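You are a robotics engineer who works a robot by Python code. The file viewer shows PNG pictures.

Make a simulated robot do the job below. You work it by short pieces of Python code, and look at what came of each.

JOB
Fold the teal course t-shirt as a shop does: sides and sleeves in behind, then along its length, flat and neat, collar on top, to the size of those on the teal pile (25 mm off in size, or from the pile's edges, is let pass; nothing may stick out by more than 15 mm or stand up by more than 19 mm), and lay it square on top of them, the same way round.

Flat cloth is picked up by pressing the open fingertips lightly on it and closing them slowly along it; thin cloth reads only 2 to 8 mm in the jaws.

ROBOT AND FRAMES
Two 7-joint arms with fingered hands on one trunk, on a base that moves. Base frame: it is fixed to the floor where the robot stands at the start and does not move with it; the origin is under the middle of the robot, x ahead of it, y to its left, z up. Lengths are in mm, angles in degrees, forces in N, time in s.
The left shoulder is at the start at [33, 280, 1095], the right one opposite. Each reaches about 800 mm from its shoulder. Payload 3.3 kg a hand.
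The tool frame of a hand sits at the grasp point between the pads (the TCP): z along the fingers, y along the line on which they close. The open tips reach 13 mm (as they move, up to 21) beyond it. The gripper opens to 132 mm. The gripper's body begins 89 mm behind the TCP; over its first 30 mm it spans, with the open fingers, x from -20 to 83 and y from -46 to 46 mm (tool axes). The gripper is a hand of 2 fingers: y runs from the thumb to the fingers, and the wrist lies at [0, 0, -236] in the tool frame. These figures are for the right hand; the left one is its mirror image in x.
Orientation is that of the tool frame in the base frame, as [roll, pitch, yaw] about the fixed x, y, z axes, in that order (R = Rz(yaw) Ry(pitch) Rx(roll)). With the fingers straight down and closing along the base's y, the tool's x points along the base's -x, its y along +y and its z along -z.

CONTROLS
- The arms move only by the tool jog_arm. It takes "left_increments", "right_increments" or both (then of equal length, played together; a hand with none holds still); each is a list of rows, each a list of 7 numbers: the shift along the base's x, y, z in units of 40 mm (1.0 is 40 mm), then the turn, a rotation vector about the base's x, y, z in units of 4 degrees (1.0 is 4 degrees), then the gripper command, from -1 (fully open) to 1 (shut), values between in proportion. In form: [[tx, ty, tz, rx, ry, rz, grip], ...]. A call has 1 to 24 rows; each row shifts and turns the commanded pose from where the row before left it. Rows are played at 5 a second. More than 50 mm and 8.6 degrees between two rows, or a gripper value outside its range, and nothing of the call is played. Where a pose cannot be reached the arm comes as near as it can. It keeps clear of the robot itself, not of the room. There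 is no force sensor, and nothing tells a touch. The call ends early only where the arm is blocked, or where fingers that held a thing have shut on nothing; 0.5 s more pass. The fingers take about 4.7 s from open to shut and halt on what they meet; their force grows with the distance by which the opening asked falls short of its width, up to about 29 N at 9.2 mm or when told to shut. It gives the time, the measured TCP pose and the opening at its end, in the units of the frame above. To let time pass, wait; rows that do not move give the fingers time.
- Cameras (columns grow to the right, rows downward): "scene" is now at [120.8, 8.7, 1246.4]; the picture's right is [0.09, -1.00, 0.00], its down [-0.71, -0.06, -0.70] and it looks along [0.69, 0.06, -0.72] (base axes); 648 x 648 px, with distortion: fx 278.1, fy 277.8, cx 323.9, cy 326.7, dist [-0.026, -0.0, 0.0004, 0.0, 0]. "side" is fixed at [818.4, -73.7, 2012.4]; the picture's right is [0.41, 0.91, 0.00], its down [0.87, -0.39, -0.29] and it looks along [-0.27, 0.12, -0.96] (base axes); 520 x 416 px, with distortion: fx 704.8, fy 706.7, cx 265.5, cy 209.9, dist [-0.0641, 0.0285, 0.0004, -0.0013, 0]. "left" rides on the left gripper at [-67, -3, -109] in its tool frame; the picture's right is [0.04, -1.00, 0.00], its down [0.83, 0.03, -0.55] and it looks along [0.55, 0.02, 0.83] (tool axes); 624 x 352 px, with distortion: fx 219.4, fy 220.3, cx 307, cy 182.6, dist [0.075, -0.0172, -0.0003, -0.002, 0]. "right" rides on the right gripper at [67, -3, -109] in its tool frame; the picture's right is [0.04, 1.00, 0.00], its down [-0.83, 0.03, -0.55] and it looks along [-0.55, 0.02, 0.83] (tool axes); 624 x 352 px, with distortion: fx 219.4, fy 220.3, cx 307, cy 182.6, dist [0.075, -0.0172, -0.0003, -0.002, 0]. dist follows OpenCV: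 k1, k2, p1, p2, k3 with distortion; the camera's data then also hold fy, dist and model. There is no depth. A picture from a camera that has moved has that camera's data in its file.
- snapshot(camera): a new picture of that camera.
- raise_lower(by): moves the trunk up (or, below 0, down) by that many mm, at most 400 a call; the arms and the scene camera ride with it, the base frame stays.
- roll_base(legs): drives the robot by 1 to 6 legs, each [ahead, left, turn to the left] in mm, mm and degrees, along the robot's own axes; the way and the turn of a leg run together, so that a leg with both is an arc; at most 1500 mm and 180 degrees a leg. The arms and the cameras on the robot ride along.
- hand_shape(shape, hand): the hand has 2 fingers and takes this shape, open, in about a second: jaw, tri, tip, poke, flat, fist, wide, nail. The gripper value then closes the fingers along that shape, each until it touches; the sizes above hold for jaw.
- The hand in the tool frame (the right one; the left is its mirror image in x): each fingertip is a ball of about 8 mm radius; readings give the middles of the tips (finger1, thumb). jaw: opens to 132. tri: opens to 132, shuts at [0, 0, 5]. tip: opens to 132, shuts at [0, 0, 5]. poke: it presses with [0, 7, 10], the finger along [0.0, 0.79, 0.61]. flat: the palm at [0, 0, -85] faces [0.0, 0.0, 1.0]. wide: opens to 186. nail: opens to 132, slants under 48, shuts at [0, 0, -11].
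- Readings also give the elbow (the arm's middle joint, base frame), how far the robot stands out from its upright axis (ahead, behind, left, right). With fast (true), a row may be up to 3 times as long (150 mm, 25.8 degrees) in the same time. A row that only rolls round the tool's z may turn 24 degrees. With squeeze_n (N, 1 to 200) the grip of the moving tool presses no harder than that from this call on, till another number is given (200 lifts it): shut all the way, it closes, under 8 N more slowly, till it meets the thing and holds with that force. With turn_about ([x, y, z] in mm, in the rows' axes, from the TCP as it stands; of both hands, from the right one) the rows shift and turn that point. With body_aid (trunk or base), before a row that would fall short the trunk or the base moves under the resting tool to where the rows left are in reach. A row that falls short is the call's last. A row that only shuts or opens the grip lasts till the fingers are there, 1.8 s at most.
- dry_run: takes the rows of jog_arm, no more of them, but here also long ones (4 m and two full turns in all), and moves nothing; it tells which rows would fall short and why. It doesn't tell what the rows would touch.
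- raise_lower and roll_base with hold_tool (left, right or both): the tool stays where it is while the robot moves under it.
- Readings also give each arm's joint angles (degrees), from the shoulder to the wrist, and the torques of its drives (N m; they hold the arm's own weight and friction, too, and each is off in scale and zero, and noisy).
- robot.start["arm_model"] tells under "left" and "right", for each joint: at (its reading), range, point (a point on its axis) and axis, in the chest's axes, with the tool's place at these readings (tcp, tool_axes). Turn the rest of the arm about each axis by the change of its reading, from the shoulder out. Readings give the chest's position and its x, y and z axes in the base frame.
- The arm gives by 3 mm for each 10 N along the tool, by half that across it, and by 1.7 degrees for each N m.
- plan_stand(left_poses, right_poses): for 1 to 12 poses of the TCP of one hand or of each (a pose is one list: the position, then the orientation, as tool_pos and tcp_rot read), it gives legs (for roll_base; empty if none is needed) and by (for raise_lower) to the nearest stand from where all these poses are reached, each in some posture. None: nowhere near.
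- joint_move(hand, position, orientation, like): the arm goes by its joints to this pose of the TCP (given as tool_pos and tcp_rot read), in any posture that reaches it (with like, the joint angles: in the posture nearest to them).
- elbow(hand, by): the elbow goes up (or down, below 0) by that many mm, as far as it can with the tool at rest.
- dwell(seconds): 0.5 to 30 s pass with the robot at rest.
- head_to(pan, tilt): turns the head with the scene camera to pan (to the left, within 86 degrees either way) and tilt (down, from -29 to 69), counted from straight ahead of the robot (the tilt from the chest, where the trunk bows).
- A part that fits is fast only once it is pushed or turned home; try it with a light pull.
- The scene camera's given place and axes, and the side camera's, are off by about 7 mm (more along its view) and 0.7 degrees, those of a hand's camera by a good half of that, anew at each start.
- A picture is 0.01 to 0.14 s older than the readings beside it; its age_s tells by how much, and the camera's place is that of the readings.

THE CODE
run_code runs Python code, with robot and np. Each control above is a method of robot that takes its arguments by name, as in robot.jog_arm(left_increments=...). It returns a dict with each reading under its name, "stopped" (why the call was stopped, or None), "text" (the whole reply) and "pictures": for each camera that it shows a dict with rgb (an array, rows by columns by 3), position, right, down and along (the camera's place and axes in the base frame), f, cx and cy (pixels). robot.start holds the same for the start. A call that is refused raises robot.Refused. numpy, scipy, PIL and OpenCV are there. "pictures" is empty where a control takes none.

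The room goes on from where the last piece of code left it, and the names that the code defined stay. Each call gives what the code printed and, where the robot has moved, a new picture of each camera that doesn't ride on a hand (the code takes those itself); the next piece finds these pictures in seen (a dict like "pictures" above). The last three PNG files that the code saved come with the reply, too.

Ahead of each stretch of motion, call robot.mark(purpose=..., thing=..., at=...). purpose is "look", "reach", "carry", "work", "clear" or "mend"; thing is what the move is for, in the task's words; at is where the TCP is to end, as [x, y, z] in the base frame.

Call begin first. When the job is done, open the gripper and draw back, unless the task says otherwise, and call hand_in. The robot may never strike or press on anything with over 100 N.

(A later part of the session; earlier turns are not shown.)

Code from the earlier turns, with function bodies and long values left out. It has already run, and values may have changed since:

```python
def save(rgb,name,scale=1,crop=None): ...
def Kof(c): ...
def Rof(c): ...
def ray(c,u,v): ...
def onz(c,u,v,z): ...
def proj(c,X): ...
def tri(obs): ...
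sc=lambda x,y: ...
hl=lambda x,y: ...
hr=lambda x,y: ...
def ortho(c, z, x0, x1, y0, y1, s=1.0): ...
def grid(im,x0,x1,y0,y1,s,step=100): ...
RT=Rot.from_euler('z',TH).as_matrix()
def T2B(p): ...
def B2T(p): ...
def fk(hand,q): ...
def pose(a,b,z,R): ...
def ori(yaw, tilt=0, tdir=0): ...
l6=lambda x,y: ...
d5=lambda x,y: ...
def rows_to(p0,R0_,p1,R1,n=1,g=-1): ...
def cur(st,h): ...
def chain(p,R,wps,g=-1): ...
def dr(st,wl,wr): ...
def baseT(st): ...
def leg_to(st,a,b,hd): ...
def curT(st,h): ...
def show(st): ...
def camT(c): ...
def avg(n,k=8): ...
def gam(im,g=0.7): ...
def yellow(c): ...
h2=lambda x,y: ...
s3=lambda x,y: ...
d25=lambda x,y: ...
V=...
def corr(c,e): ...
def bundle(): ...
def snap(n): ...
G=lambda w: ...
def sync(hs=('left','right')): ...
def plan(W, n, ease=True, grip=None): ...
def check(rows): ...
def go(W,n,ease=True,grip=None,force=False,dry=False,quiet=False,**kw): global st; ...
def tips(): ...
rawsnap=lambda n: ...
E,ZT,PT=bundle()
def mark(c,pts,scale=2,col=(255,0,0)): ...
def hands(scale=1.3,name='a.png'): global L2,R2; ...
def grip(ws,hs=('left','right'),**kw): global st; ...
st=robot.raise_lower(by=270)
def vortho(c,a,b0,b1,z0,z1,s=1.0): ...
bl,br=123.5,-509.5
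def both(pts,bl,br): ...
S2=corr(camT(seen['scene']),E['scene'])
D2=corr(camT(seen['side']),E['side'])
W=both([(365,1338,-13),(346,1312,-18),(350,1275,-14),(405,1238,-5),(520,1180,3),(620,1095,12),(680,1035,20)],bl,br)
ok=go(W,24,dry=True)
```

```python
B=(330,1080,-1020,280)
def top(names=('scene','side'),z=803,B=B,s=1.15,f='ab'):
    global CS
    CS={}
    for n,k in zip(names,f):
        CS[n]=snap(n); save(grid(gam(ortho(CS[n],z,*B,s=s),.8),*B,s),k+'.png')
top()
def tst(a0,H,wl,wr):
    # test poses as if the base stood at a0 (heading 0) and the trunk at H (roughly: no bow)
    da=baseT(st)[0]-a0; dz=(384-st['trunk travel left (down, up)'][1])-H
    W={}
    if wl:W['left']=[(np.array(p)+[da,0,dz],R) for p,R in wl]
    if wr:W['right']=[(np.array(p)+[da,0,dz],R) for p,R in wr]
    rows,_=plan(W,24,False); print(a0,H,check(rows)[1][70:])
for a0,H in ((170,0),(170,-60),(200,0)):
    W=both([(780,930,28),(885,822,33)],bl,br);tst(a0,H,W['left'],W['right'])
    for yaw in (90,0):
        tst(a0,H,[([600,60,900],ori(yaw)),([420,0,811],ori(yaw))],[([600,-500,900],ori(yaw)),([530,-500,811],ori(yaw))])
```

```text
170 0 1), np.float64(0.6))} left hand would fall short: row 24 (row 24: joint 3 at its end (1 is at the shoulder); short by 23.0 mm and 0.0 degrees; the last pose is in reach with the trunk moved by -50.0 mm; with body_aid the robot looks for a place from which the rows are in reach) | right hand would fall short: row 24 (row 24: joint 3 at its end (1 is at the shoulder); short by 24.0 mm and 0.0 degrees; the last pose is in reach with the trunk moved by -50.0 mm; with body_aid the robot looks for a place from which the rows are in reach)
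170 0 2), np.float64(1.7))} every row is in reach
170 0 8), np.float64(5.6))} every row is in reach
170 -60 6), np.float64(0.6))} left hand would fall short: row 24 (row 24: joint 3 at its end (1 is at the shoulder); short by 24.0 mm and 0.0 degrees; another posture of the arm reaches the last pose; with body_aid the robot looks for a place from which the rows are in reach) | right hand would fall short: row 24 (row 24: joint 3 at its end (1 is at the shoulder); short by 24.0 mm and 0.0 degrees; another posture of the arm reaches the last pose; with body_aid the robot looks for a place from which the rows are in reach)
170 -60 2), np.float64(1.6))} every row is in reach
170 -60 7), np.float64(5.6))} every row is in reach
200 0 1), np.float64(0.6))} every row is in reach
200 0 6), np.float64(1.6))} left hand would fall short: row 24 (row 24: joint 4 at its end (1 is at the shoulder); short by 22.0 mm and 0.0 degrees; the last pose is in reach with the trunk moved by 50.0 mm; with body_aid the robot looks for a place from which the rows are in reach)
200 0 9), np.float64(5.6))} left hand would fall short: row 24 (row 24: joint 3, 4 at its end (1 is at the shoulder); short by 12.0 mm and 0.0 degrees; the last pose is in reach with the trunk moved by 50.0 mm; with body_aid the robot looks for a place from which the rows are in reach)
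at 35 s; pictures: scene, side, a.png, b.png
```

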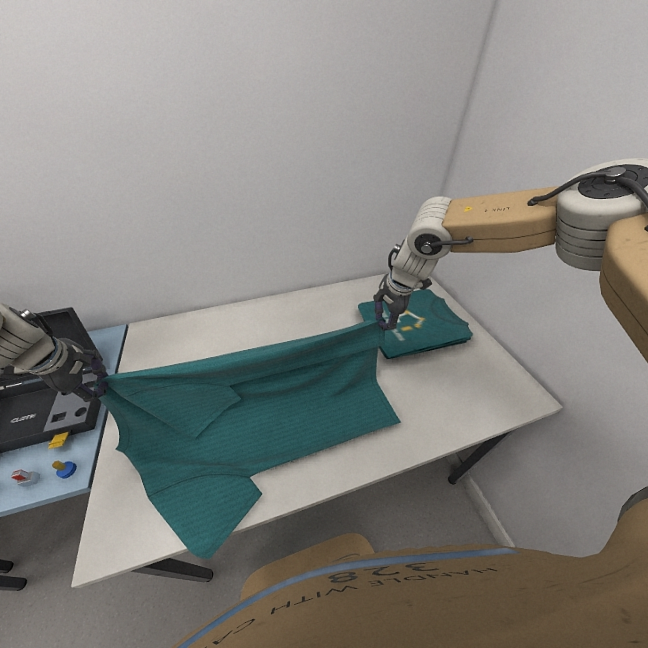

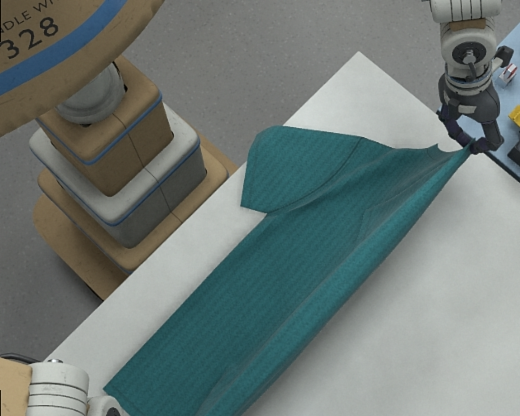

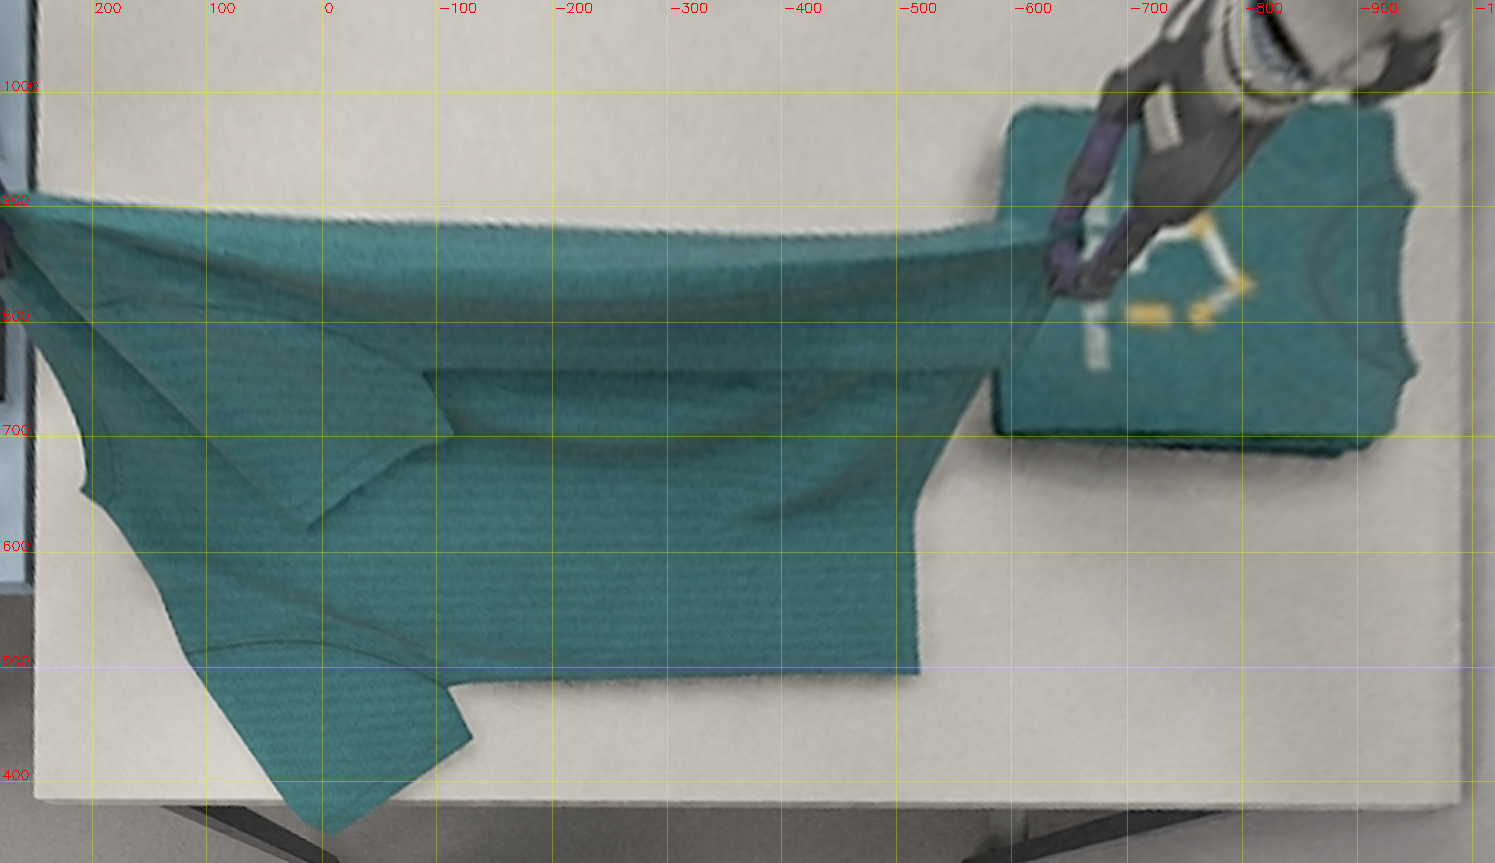

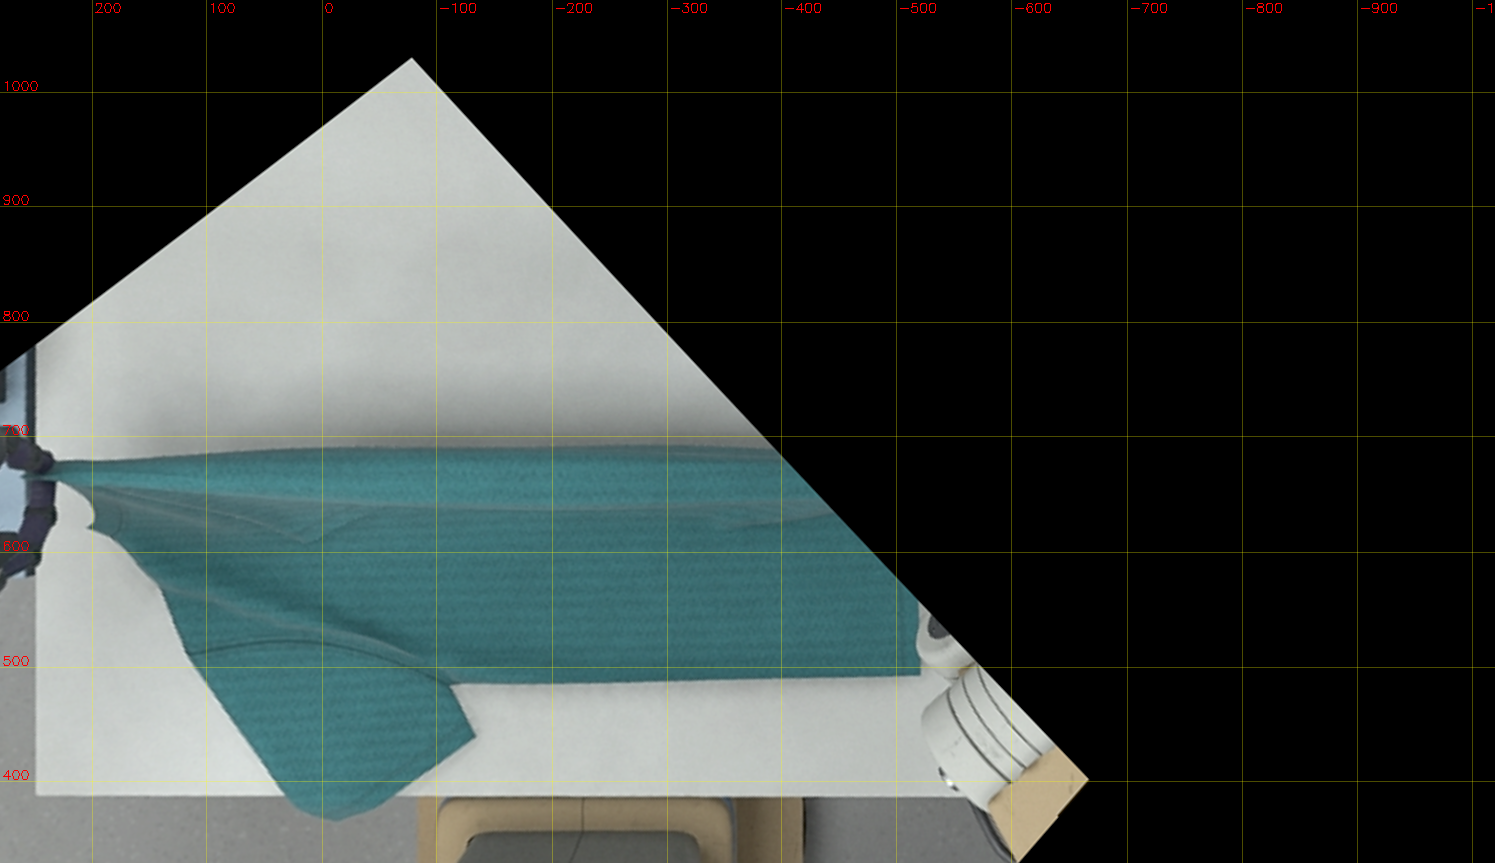

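```python
st=robot.raise_lower(by=-270,hold_tool='both');show(st)
st=robot.roll_base(legs=[leg_to(st,205,-189,0)],hold_tool='both');show(st);sync();tips()
W={'left':[([770,bl,945],ori(90,26)),([850,bl,862],ori(90,31)),([895,bl,826],ori(90,33))],'right':[([775,br,945],ori(90,26)),([857,br,864],ori(90,31)),([903,br,830],ori(90,33))]}
go(W,16,dry=True)
hands(1.5)
```

```text
stopped None clock 43.7 base T [ 124.3 -189.1    0. ] chest [ 144.4 -186.1 1095.6] travel [-377.0, 384.0] pitch 3.8
  left [ 678.3  123.8 1037. ] z [ 34.   0. -94.] y [-94.   0. -34.] gap 12.3 q [ 136.8   22.2 -124.    64.6  -76.7   29.6  -50.5] elb [ 373.1  182.8 1274. ]
  right [ 678.9 -509.3 1037. ] z [ 34.  -0. -94.] y [-94.  -0. -34.] gap 7.6 q [ 136.2   23.7 -123.2   63.3  -78.    28.7  -53.4] elb [ 373.3 -561.5 1271. ]
stopped None clock 46.1 base T [ 207.8 -180.2   -0.2] chest [ 223.4 -186.1 1095.7] travel [-378.0, 383.0] pitch 3.8
  left [ 677.7  122.9 1036.3] z [ 34.   0. -94.] y [-94.   0. -34.] gap 12.3 q [ 143.5   36.4 -114.7   94.8  -82.    22.9  -35.1] elb [ 409.9  246.4 1279. ]
  right [ 677.2 -509.2 1036.4] z [ 34.  -0. -94.] y [-94.   0. -34.] gap 7.6 q [ 143.    38.4 -113.9   94.2  -83.5   22.   -37.7] elb [ 406.5 -626.6 1273. ]
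  left tool [[0.0, 6.3, 0.8], [-0.2, -9.9, 2.0]] T [[672.0, 122.9, 1033.4], [687.7, 123.1, 1037.8]] off cmd [0. 0. 0.] tq [6.79, -4.53, 5.57, -1.98, 0.29, -0.32, -0.05]
  right tool [[0.0, 16.0, 2.4], [-0.2, 0.1, 2.7]] T [[663.0, -509.1, 1028.6], [678.0, -509.0, 1033.8]] off cmd [0. 0. 0.] tq [11.05, -2.49, 4.21, -3.33, 0.26, -0.44, -0.05]
{'left': (np.float64(24.8), np.float64(1.1)), 'right': (np.float64(24.8), np.float64(1.1))} every row is in reach
at 46 s; pictures: scene, side, a.png
```

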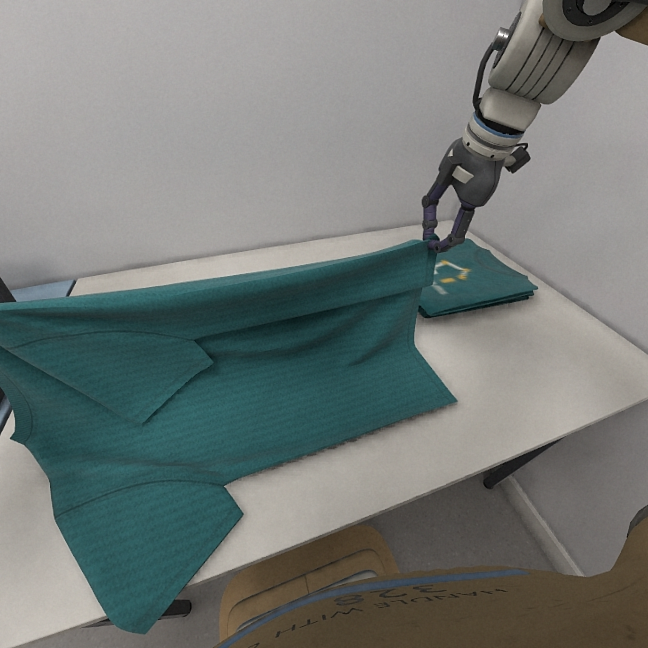

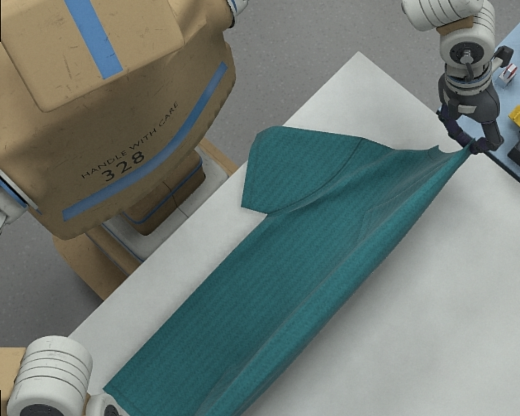

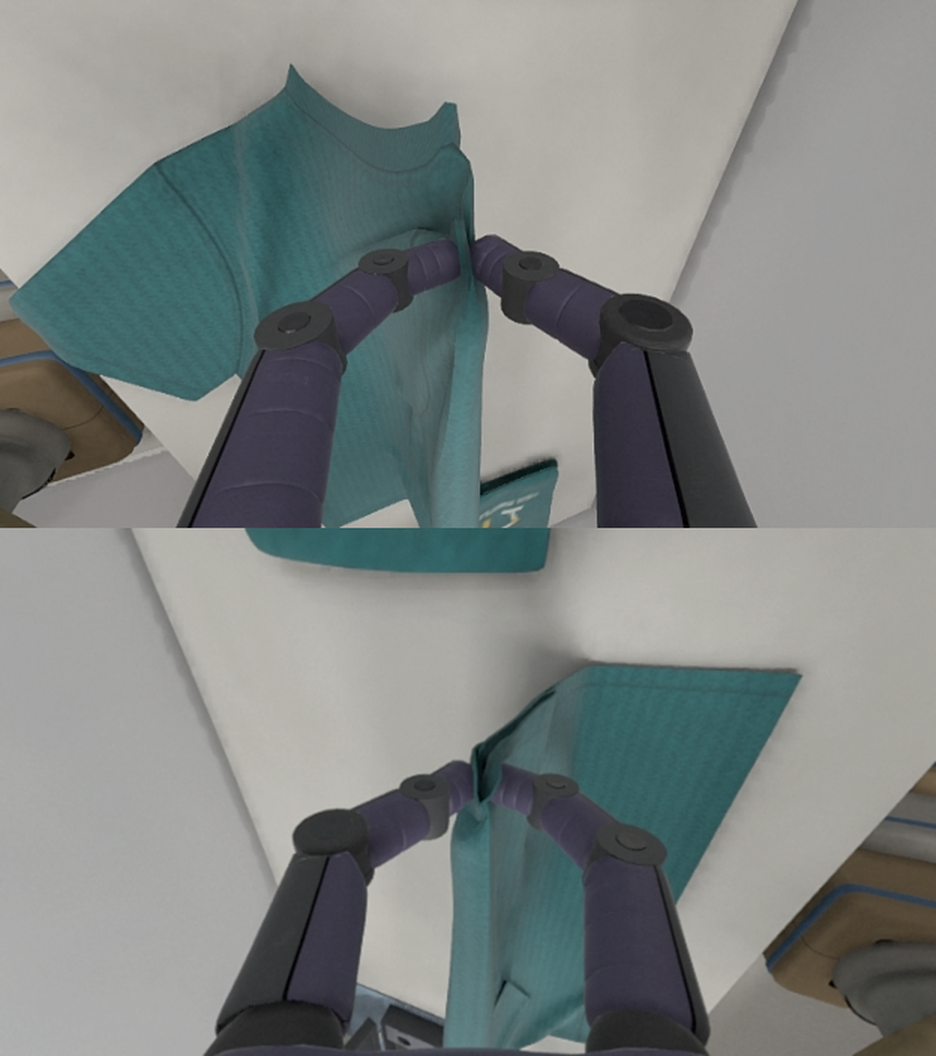

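```python
def baseT(st):
    c=B2T(st['chest position']);ax=RT.T@np.array(st['chest axes'][0]); h=np.degrees(np.arctan2(ax[1],ax[0]))
    off=3+ 260*(-ax[2])   # chest stands ahead of the axis as it bows
    return c[0]-off*np.cos(np.radians(h)),c[1]-off*np.sin(np.radians(h)),h
W={'left':[([770,bl,945],ori(90,25)),([848,bl,866],ori(90,29)),([893,bl,832],ori(90,30))],'right':[([775,br,945],ori(90,25)),([855,br,868],ori(90,29)),([900,br,835],ori(90,31))]}
if not go(W,16,dry=True):
    W={'left':[([770,bl,945],ori(90,26)),([848,bl,866],ori(90,31)),([893,bl,833],ori(90,33))],'right':[([775,br,945],ori(90,26)),([855,br,868],ori(90,31)),([900,br,836],ori(90,33))]}
go(W,16);tips()
top(f='bc');hands(1.5)
```

```text
{'left': (np.float64(24.4), np.float64(0.9)), 'right': (np.float64(24.3), np.float64(0.9))} every row is in reach
{'left': (np.float64(24.4), np.float64(0.9)), 'right': (np.float64(24.3), np.float64(0.9))} every row is in reach
stopped None clock 54.6 base T [ 204.6 -185.9   -0.1] chest [ 225.3 -185.9 1094.8] travel [-378.0, 383.0] pitch 3.9
  left [893.2 123.8 832.1] z [ 50.   0. -86.] y [-86.   0. -50.] gap 12.3 q [ 102.2   13.  -128.3   35.8  -45.4   17.8  -52.2] elb [ 527.8  137.7 1120. ]
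  right [ 902.9 -509.2  834.8] z [ 51.   0. -86.] y [-86.  -0. -51.] gap 7.8 q [  99.8   10.3 -130.9   26.   -43.9   23.9  -54.8] elb [ 529.7 -497.5 1107. ]
  left tool [[0.0, 6.3, 0.8], [-0.2, -9.9, 2.0]] T [[888.2, 123.9, 828.2], [902.8, 124.0, 835.4]] off cmd [0.2 0.3 0.1] tq [11.72, -0.97, 3.07, -2.25, 0.76, -0.28, 0.0]
  right tool [[0.0, 16.0, 2.4], [-0.2, 0.1, 2.7]] T [[890.4, -509.2, 824.5], [904.2, -509.0, 832.4]] off cmd [ 2.9  0.3 -0.2] tq [18.44, 1.33, 1.16, -3.77, 0.59, -0.44, -0.06]
at 55 s; pictures: scene, side, b.png, c.png, a.png
```

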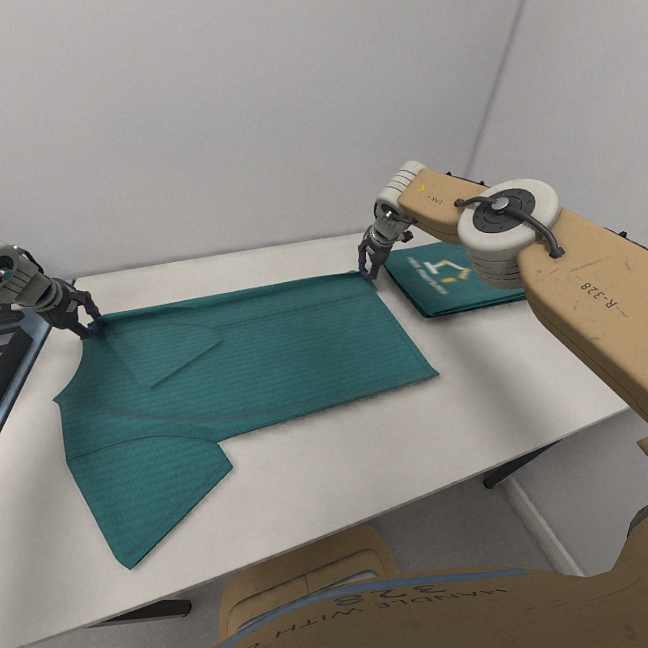

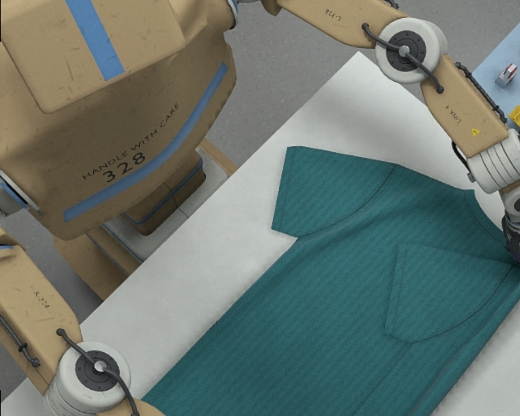

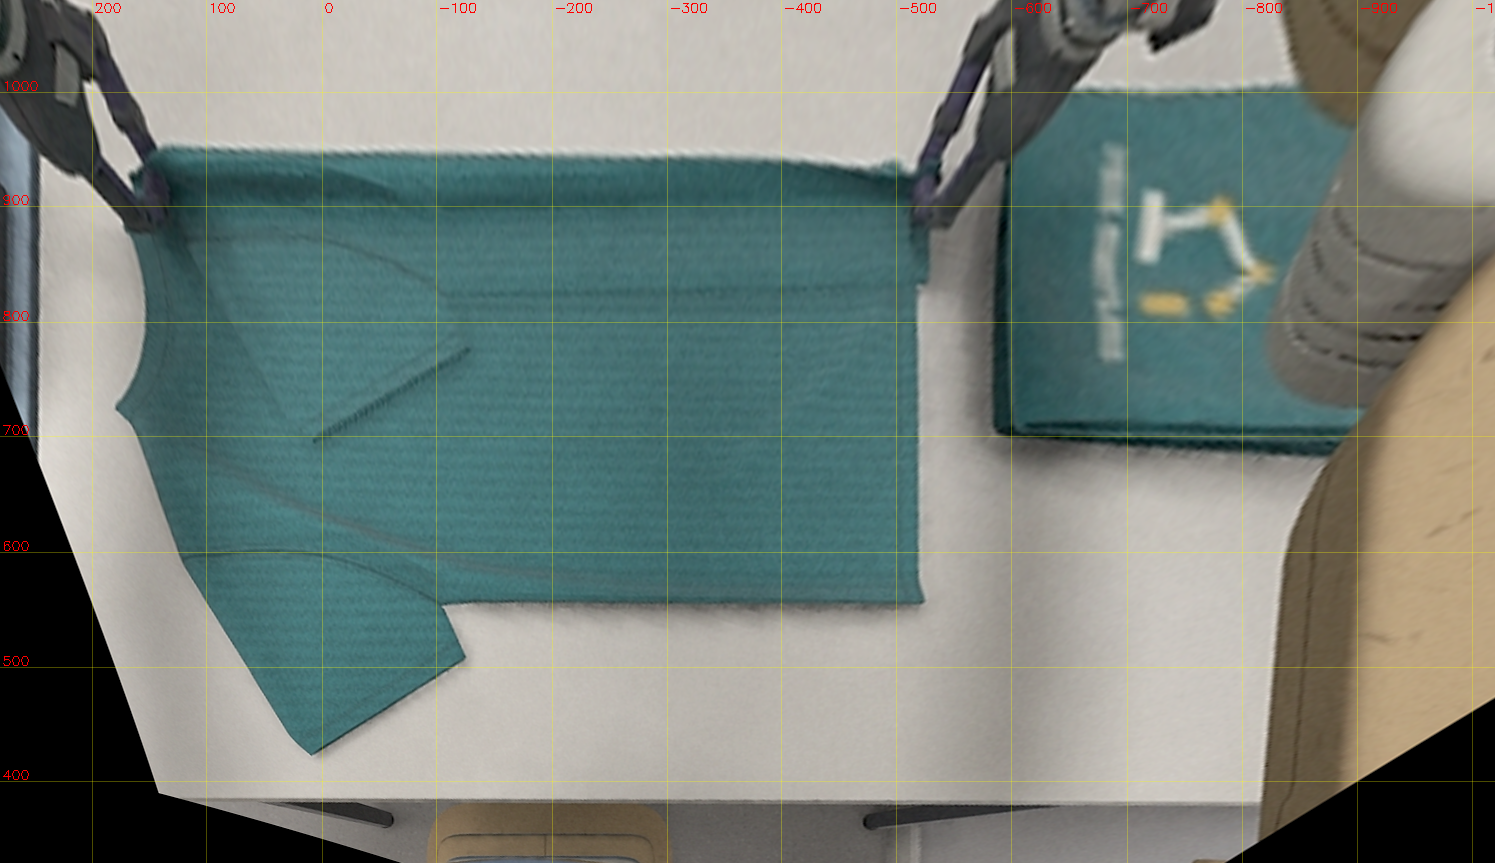

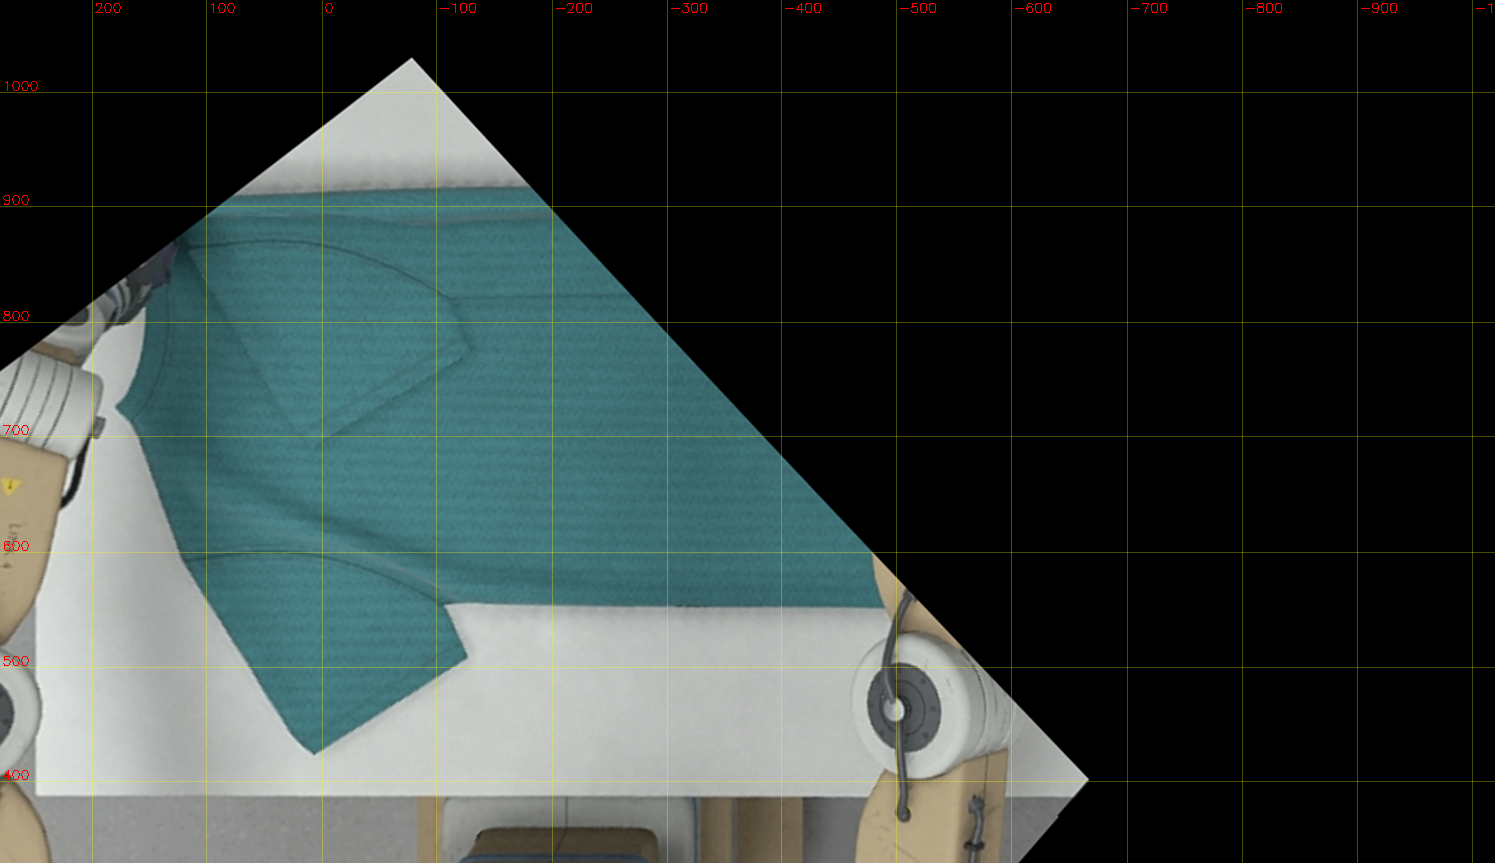

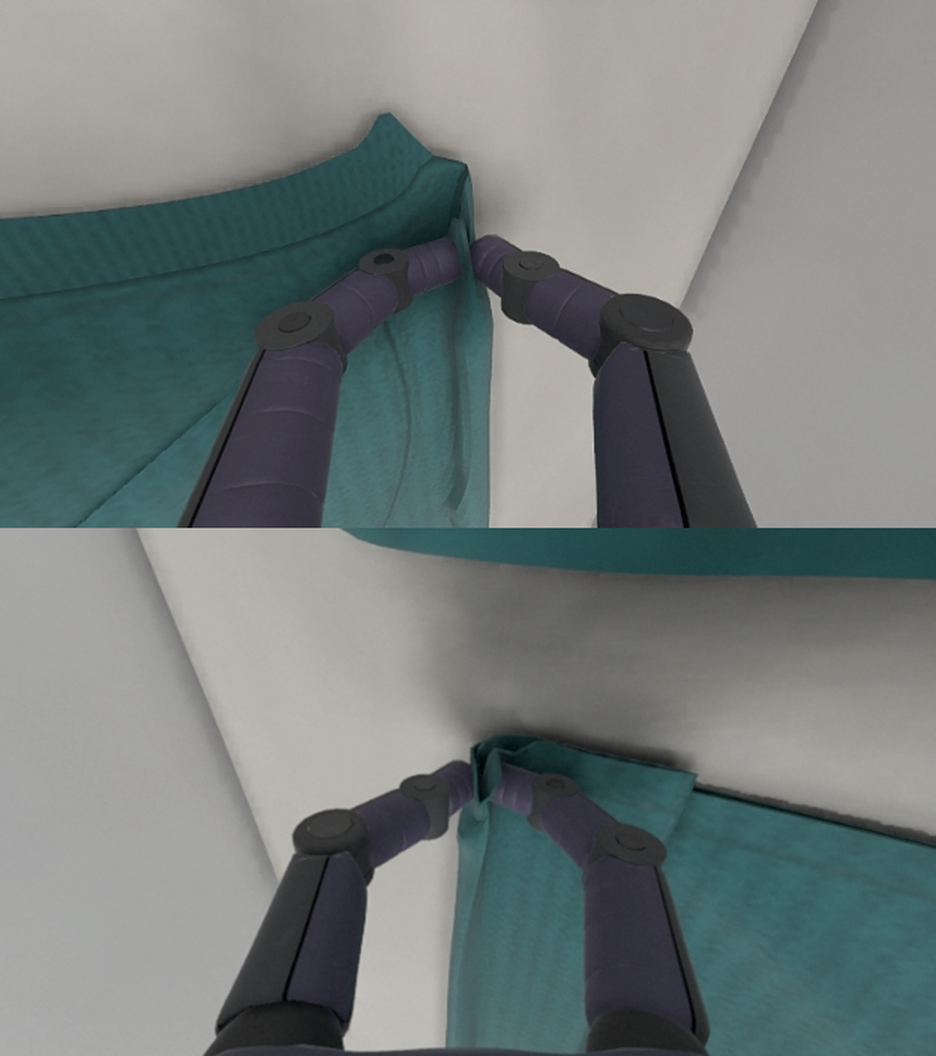

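```python
robot.mark(purpose='clear',thing='teal t-shirt: first side fold',at=list(T2B([897,128,850])))
go({'left':[([899,bl,843],ori(90,30))],'right':[([903,br,846],ori(90,32))]},6,ease=False,grip={'left':G(36),'right':G(36)},quiet=True)
robot.mark(purpose='reach',thing='teal t-shirt: near sleeve tip and hem corner',at=list(T2B([465,2,850])))
W={'left':[([885,bl+6,885],ori(90,30)),([680,70,905],ori(90,14)),([466,2,850],ori(90))],'right':[([888,br,888],ori(90,31)),([740,-508,900],ori(90,15)),([589,-503,850],ori(90))]}
go(W,20);tips()
top(f='bc');hands(1.5)
```

```text
{'left': (np.float64(35.2), np.float64(2.2)), 'right': (np.float64(23.2), np.float64(2.2))} every row is in reach
stopped None clock 62.6 base T [ 203.1 -186.5   -0.1] chest [ 223.3 -186.6 1096. ] travel [-378.0, 383.0] pitch 3.8
  left [466.1   2.6 849.5] z [   0.    0. -100.] y [-100.    0.   -0.] gap 37.0 q [ 124.9   24.9 -108.8  141.6  -65.1   13.7   24.9] elb [ 479.1  192.1 1231. ]
  right [ 589.3 -503.6  849.8] z [   0.   -0. -100.] y [-100.   -0.   -0.] gap 35.9 q [ 124.8   42.4 -121.9  110.7  -73.    17.4  -25.4] elb [ 444.3 -644.9 1203. ]
  left tool [[-0.5, 26.3, 5.2], [0.5, -27.4, 5.9]] T [[439.8, 3.2, 844.3], [493.5, 2.0, 843.6]] off cmd [ 0.1  0.6 -0.5] tq [5.59, -1.42, 5.17, -0.47, -0.02, -0.1, 0.06]
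  right tool [[0.0, 27.4, 6.4], [-0.4, -25.9, 4.6]] T [[561.9, -503.6, 843.4], [615.2, -503.2, 845.2]] off cmd [ 0.3 -0.6 -0.2] tq [12.1, -1.55, 4.65, -1.61, -0.01, -0.04, -0.02]
at 63 s; pictures: scene, side, b.png, c.png, a.png
```

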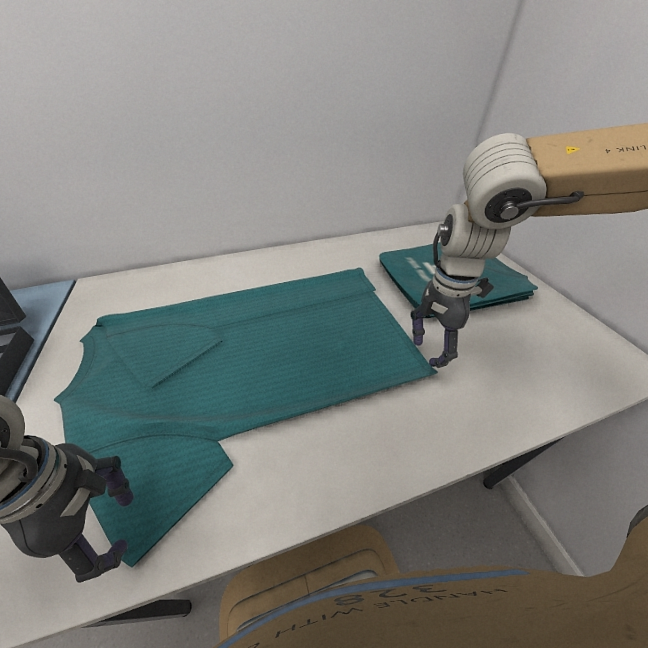

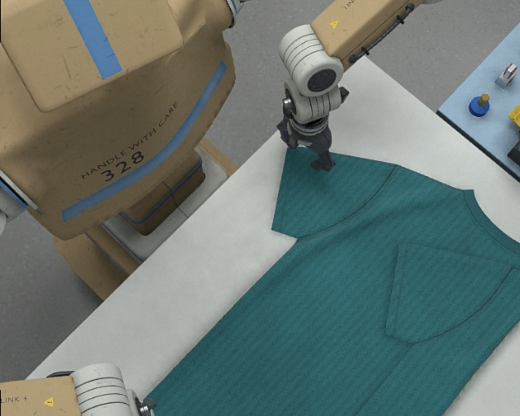

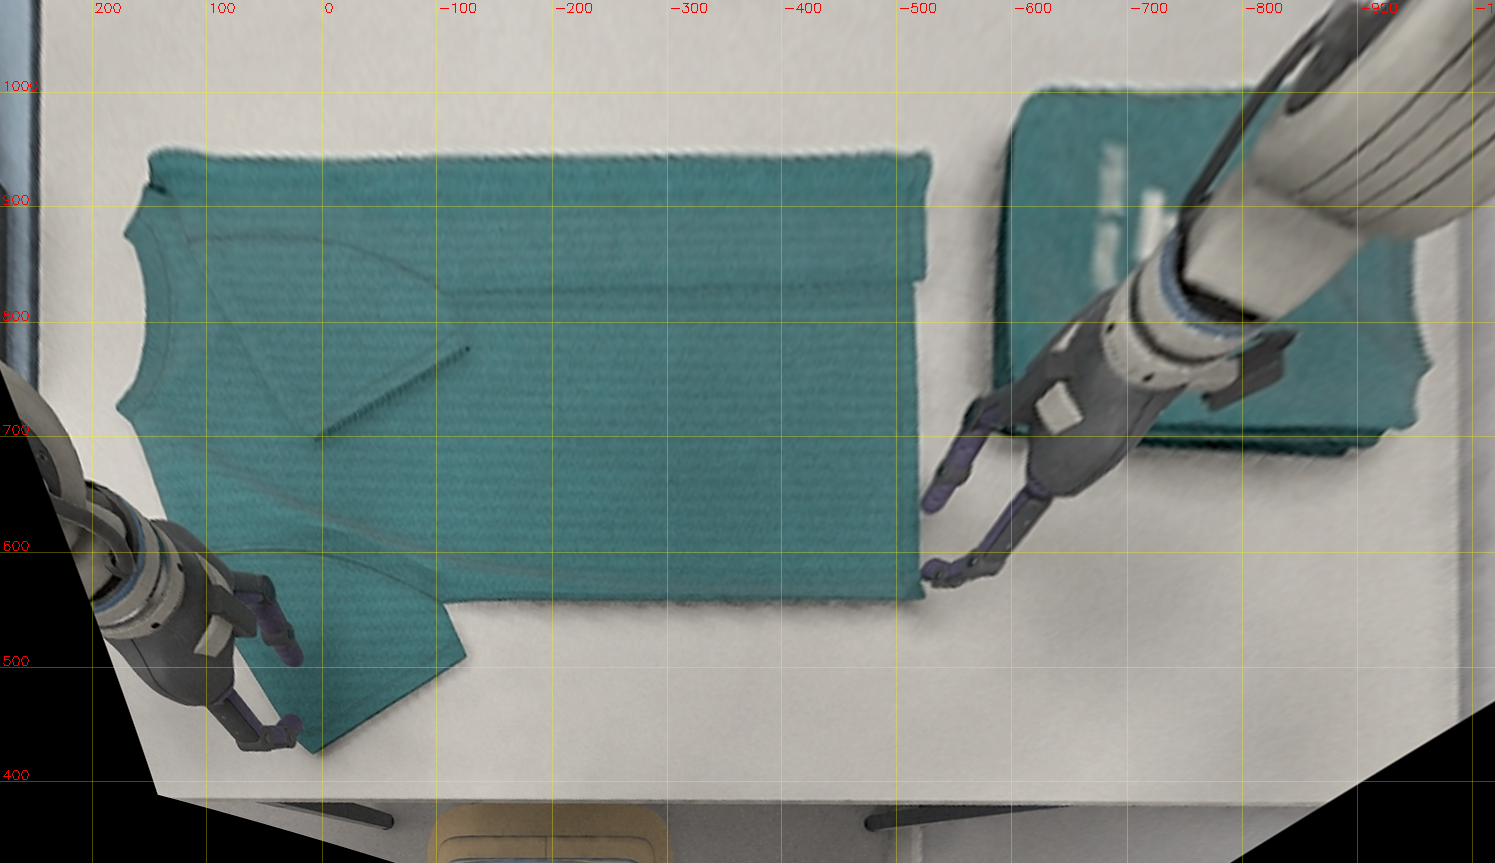

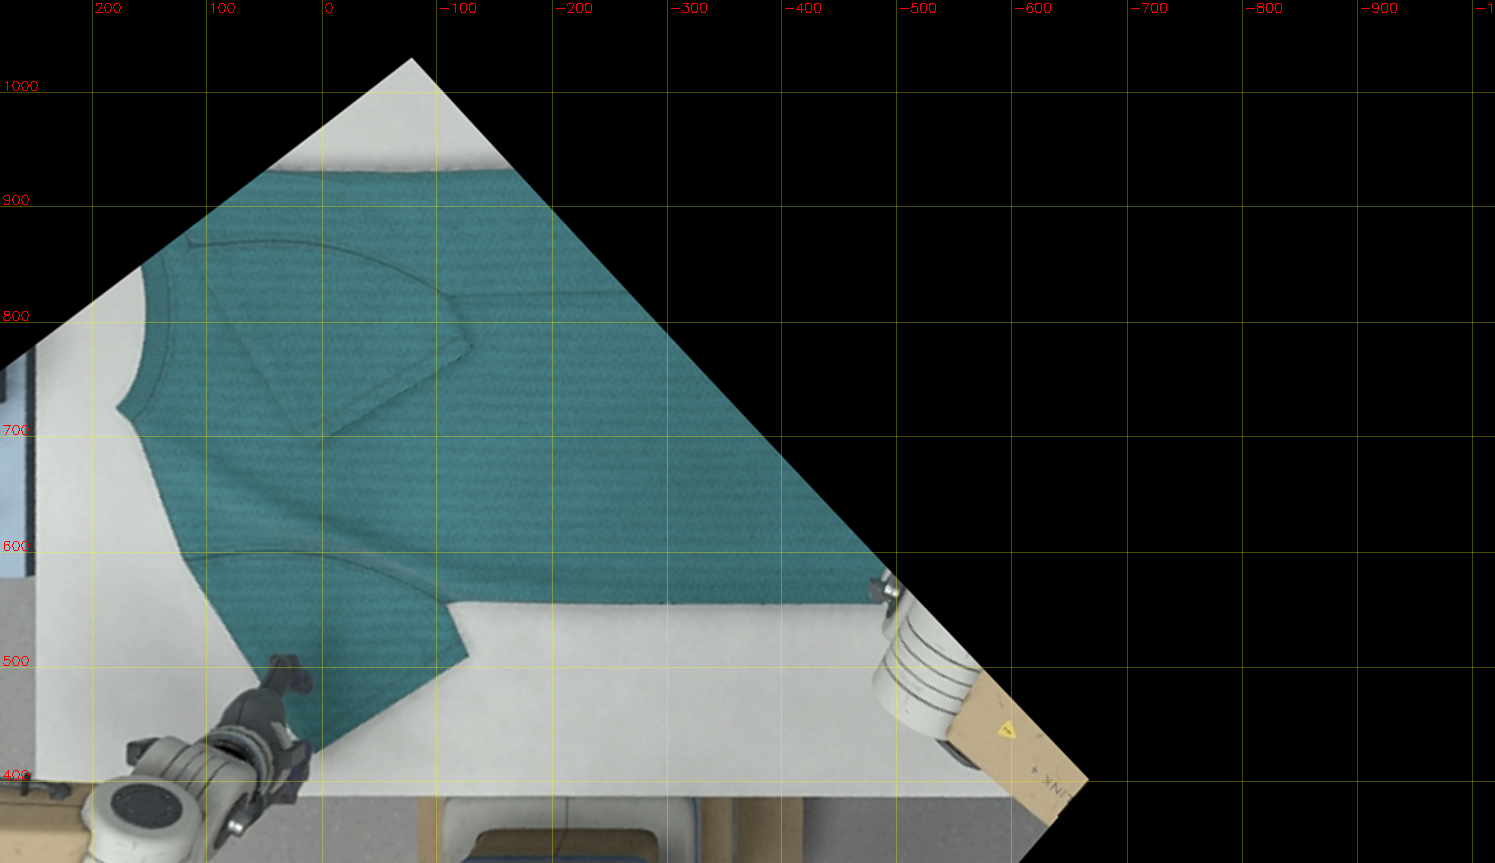

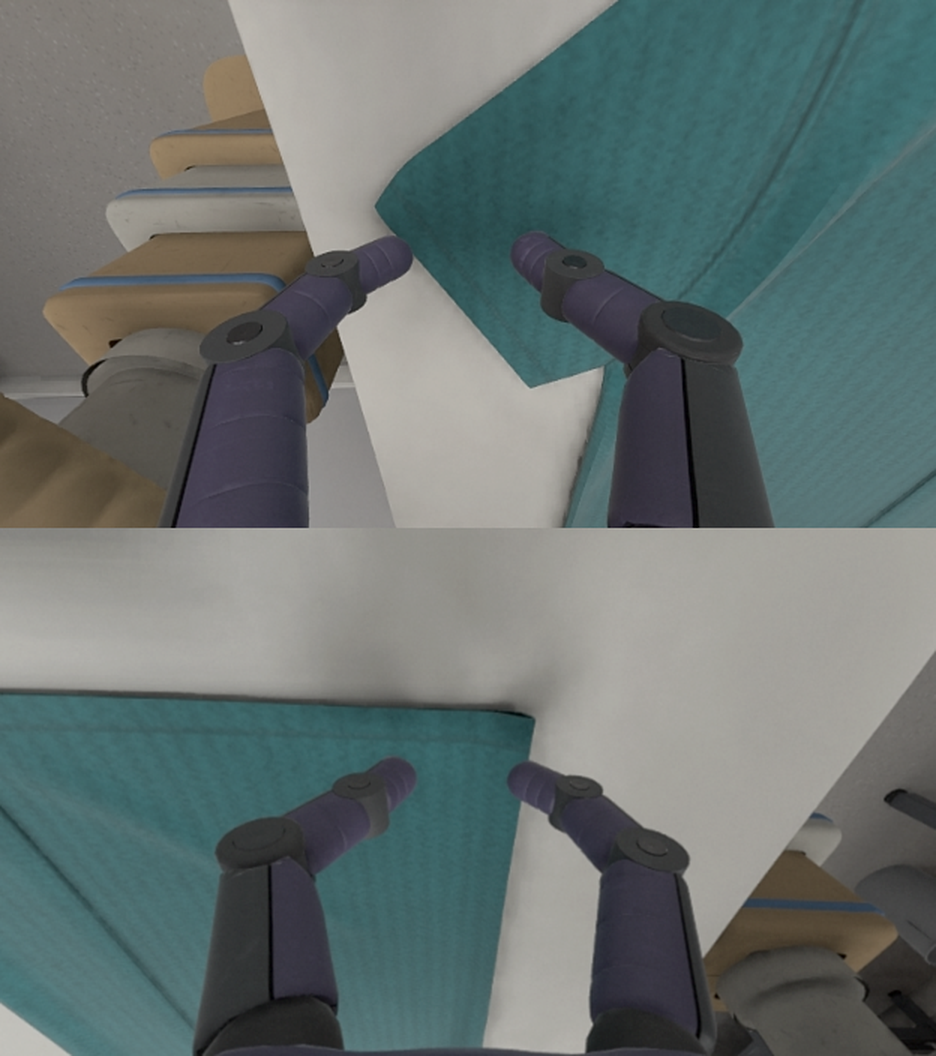

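```python
V['S3']=(rawsnap('scene'),'scene')
robot.mark(purpose='reach',thing='teal t-shirt: near sleeve tip and hem corner',at=list(T2B([464,4,812])))
go({'left':[([464,4,812],ori(90))],'right':[([592,-502,811.5],ori(90))]},7);tips()
grip([0,0])
top(f='bc');hands(1.5)
```

```text
{'left': (np.float64(7.1), np.float64(0.0)), 'right': (np.float64(7.2), np.float64(0.0))} every row is in reach
stopped None clock 64.5 base T [ 201.9 -186.5   -0.1] chest [ 221.5 -186.5 1096.4] travel [-378.0, 383.0] pitch 3.7
  left [464.3   4.  814.9] z [   0.   -0. -100.] y [-100.    0.   -0.] gap 38.2 q [ 118.4   23.5 -112.2  140.9  -65.3    5.3   24. ] elb [ 496.1  185.9 1203. ]
  right [ 591.9 -502.4  815.7] z [   0.   -0. -100.] y [-100.    0.   -0.] gap 37.6 q [ 119.2   41.8 -122.8  109.2  -69.8   12.7  -25.8] elb [ 455.  -642.9 1183. ]
  left tool [[-0.5, 26.3, 5.2], [0.0, -26.0, 3.5]] T [[438.0, 4.6, 809.6], [490.3, 3.9, 811.5]] off cmd [0.3 0.  2.9] tq [5.0, -0.8, 2.96, 0.47, -0.51, -0.02, -0.09]
  right tool [[-0.3, 26.1, 4.6], [-0.6, -26.4, 4.0]] T [[565.8, -502.1, 811.1], [618.3, -501.9, 811.7]] off cmd [-0.1 -0.4  4.2] tq [7.96, -1.47, 2.09, -1.01, 0.34, -0.12, -0.09]
stopped None clock 66.2 base T [ 202.7 -186.2   -0.1] chest [ 222.7 -186.2 1096. ] travel [-378.0, 383.0] pitch 3.7
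  left [464.    4.8 812.7] z [   0.    0. -100.] y [-100.    0.   -0.] gap 14.8 q [ 118.2   23.3 -112.3  141.2  -65.4    4.8   24.4] elb [ 496.6  184.6 1202. ]
  right [ 592.8 -501.8  813.5] z [   1.   -0. -100.] y [-100.   -0.   -1.] gap 12.7 q [ 119.1   41.9 -122.8  109.5  -69.5   12.2  -25.6] elb [ 455.  -642.9 1182. ]
  left tool [[0.3, 5.8, -0.5], [-1.2, -10.6, 2.0]] T [[458.2, 4.5, 813.2], [474.7, 5.9, 810.7]] off cmd [0.  0.8 0.7] tq [5.46, -1.39, 4.3, 0.95, 0.26, 0.04, 0.0]
  right tool [[-0.2, 11.2, 2.4], [-0.5, -5.8, 1.5]] T [[581.7, -501.6, 811.0], [598.7, -501.3, 812.0]] off cmd [0.8 0.2 2. ] tq [9.41, -0.9, 2.94, -0.69, -0.15, -0.01, -0.03]
at 66 s; pictures: scene, side, b.png, c.png, a.png
```

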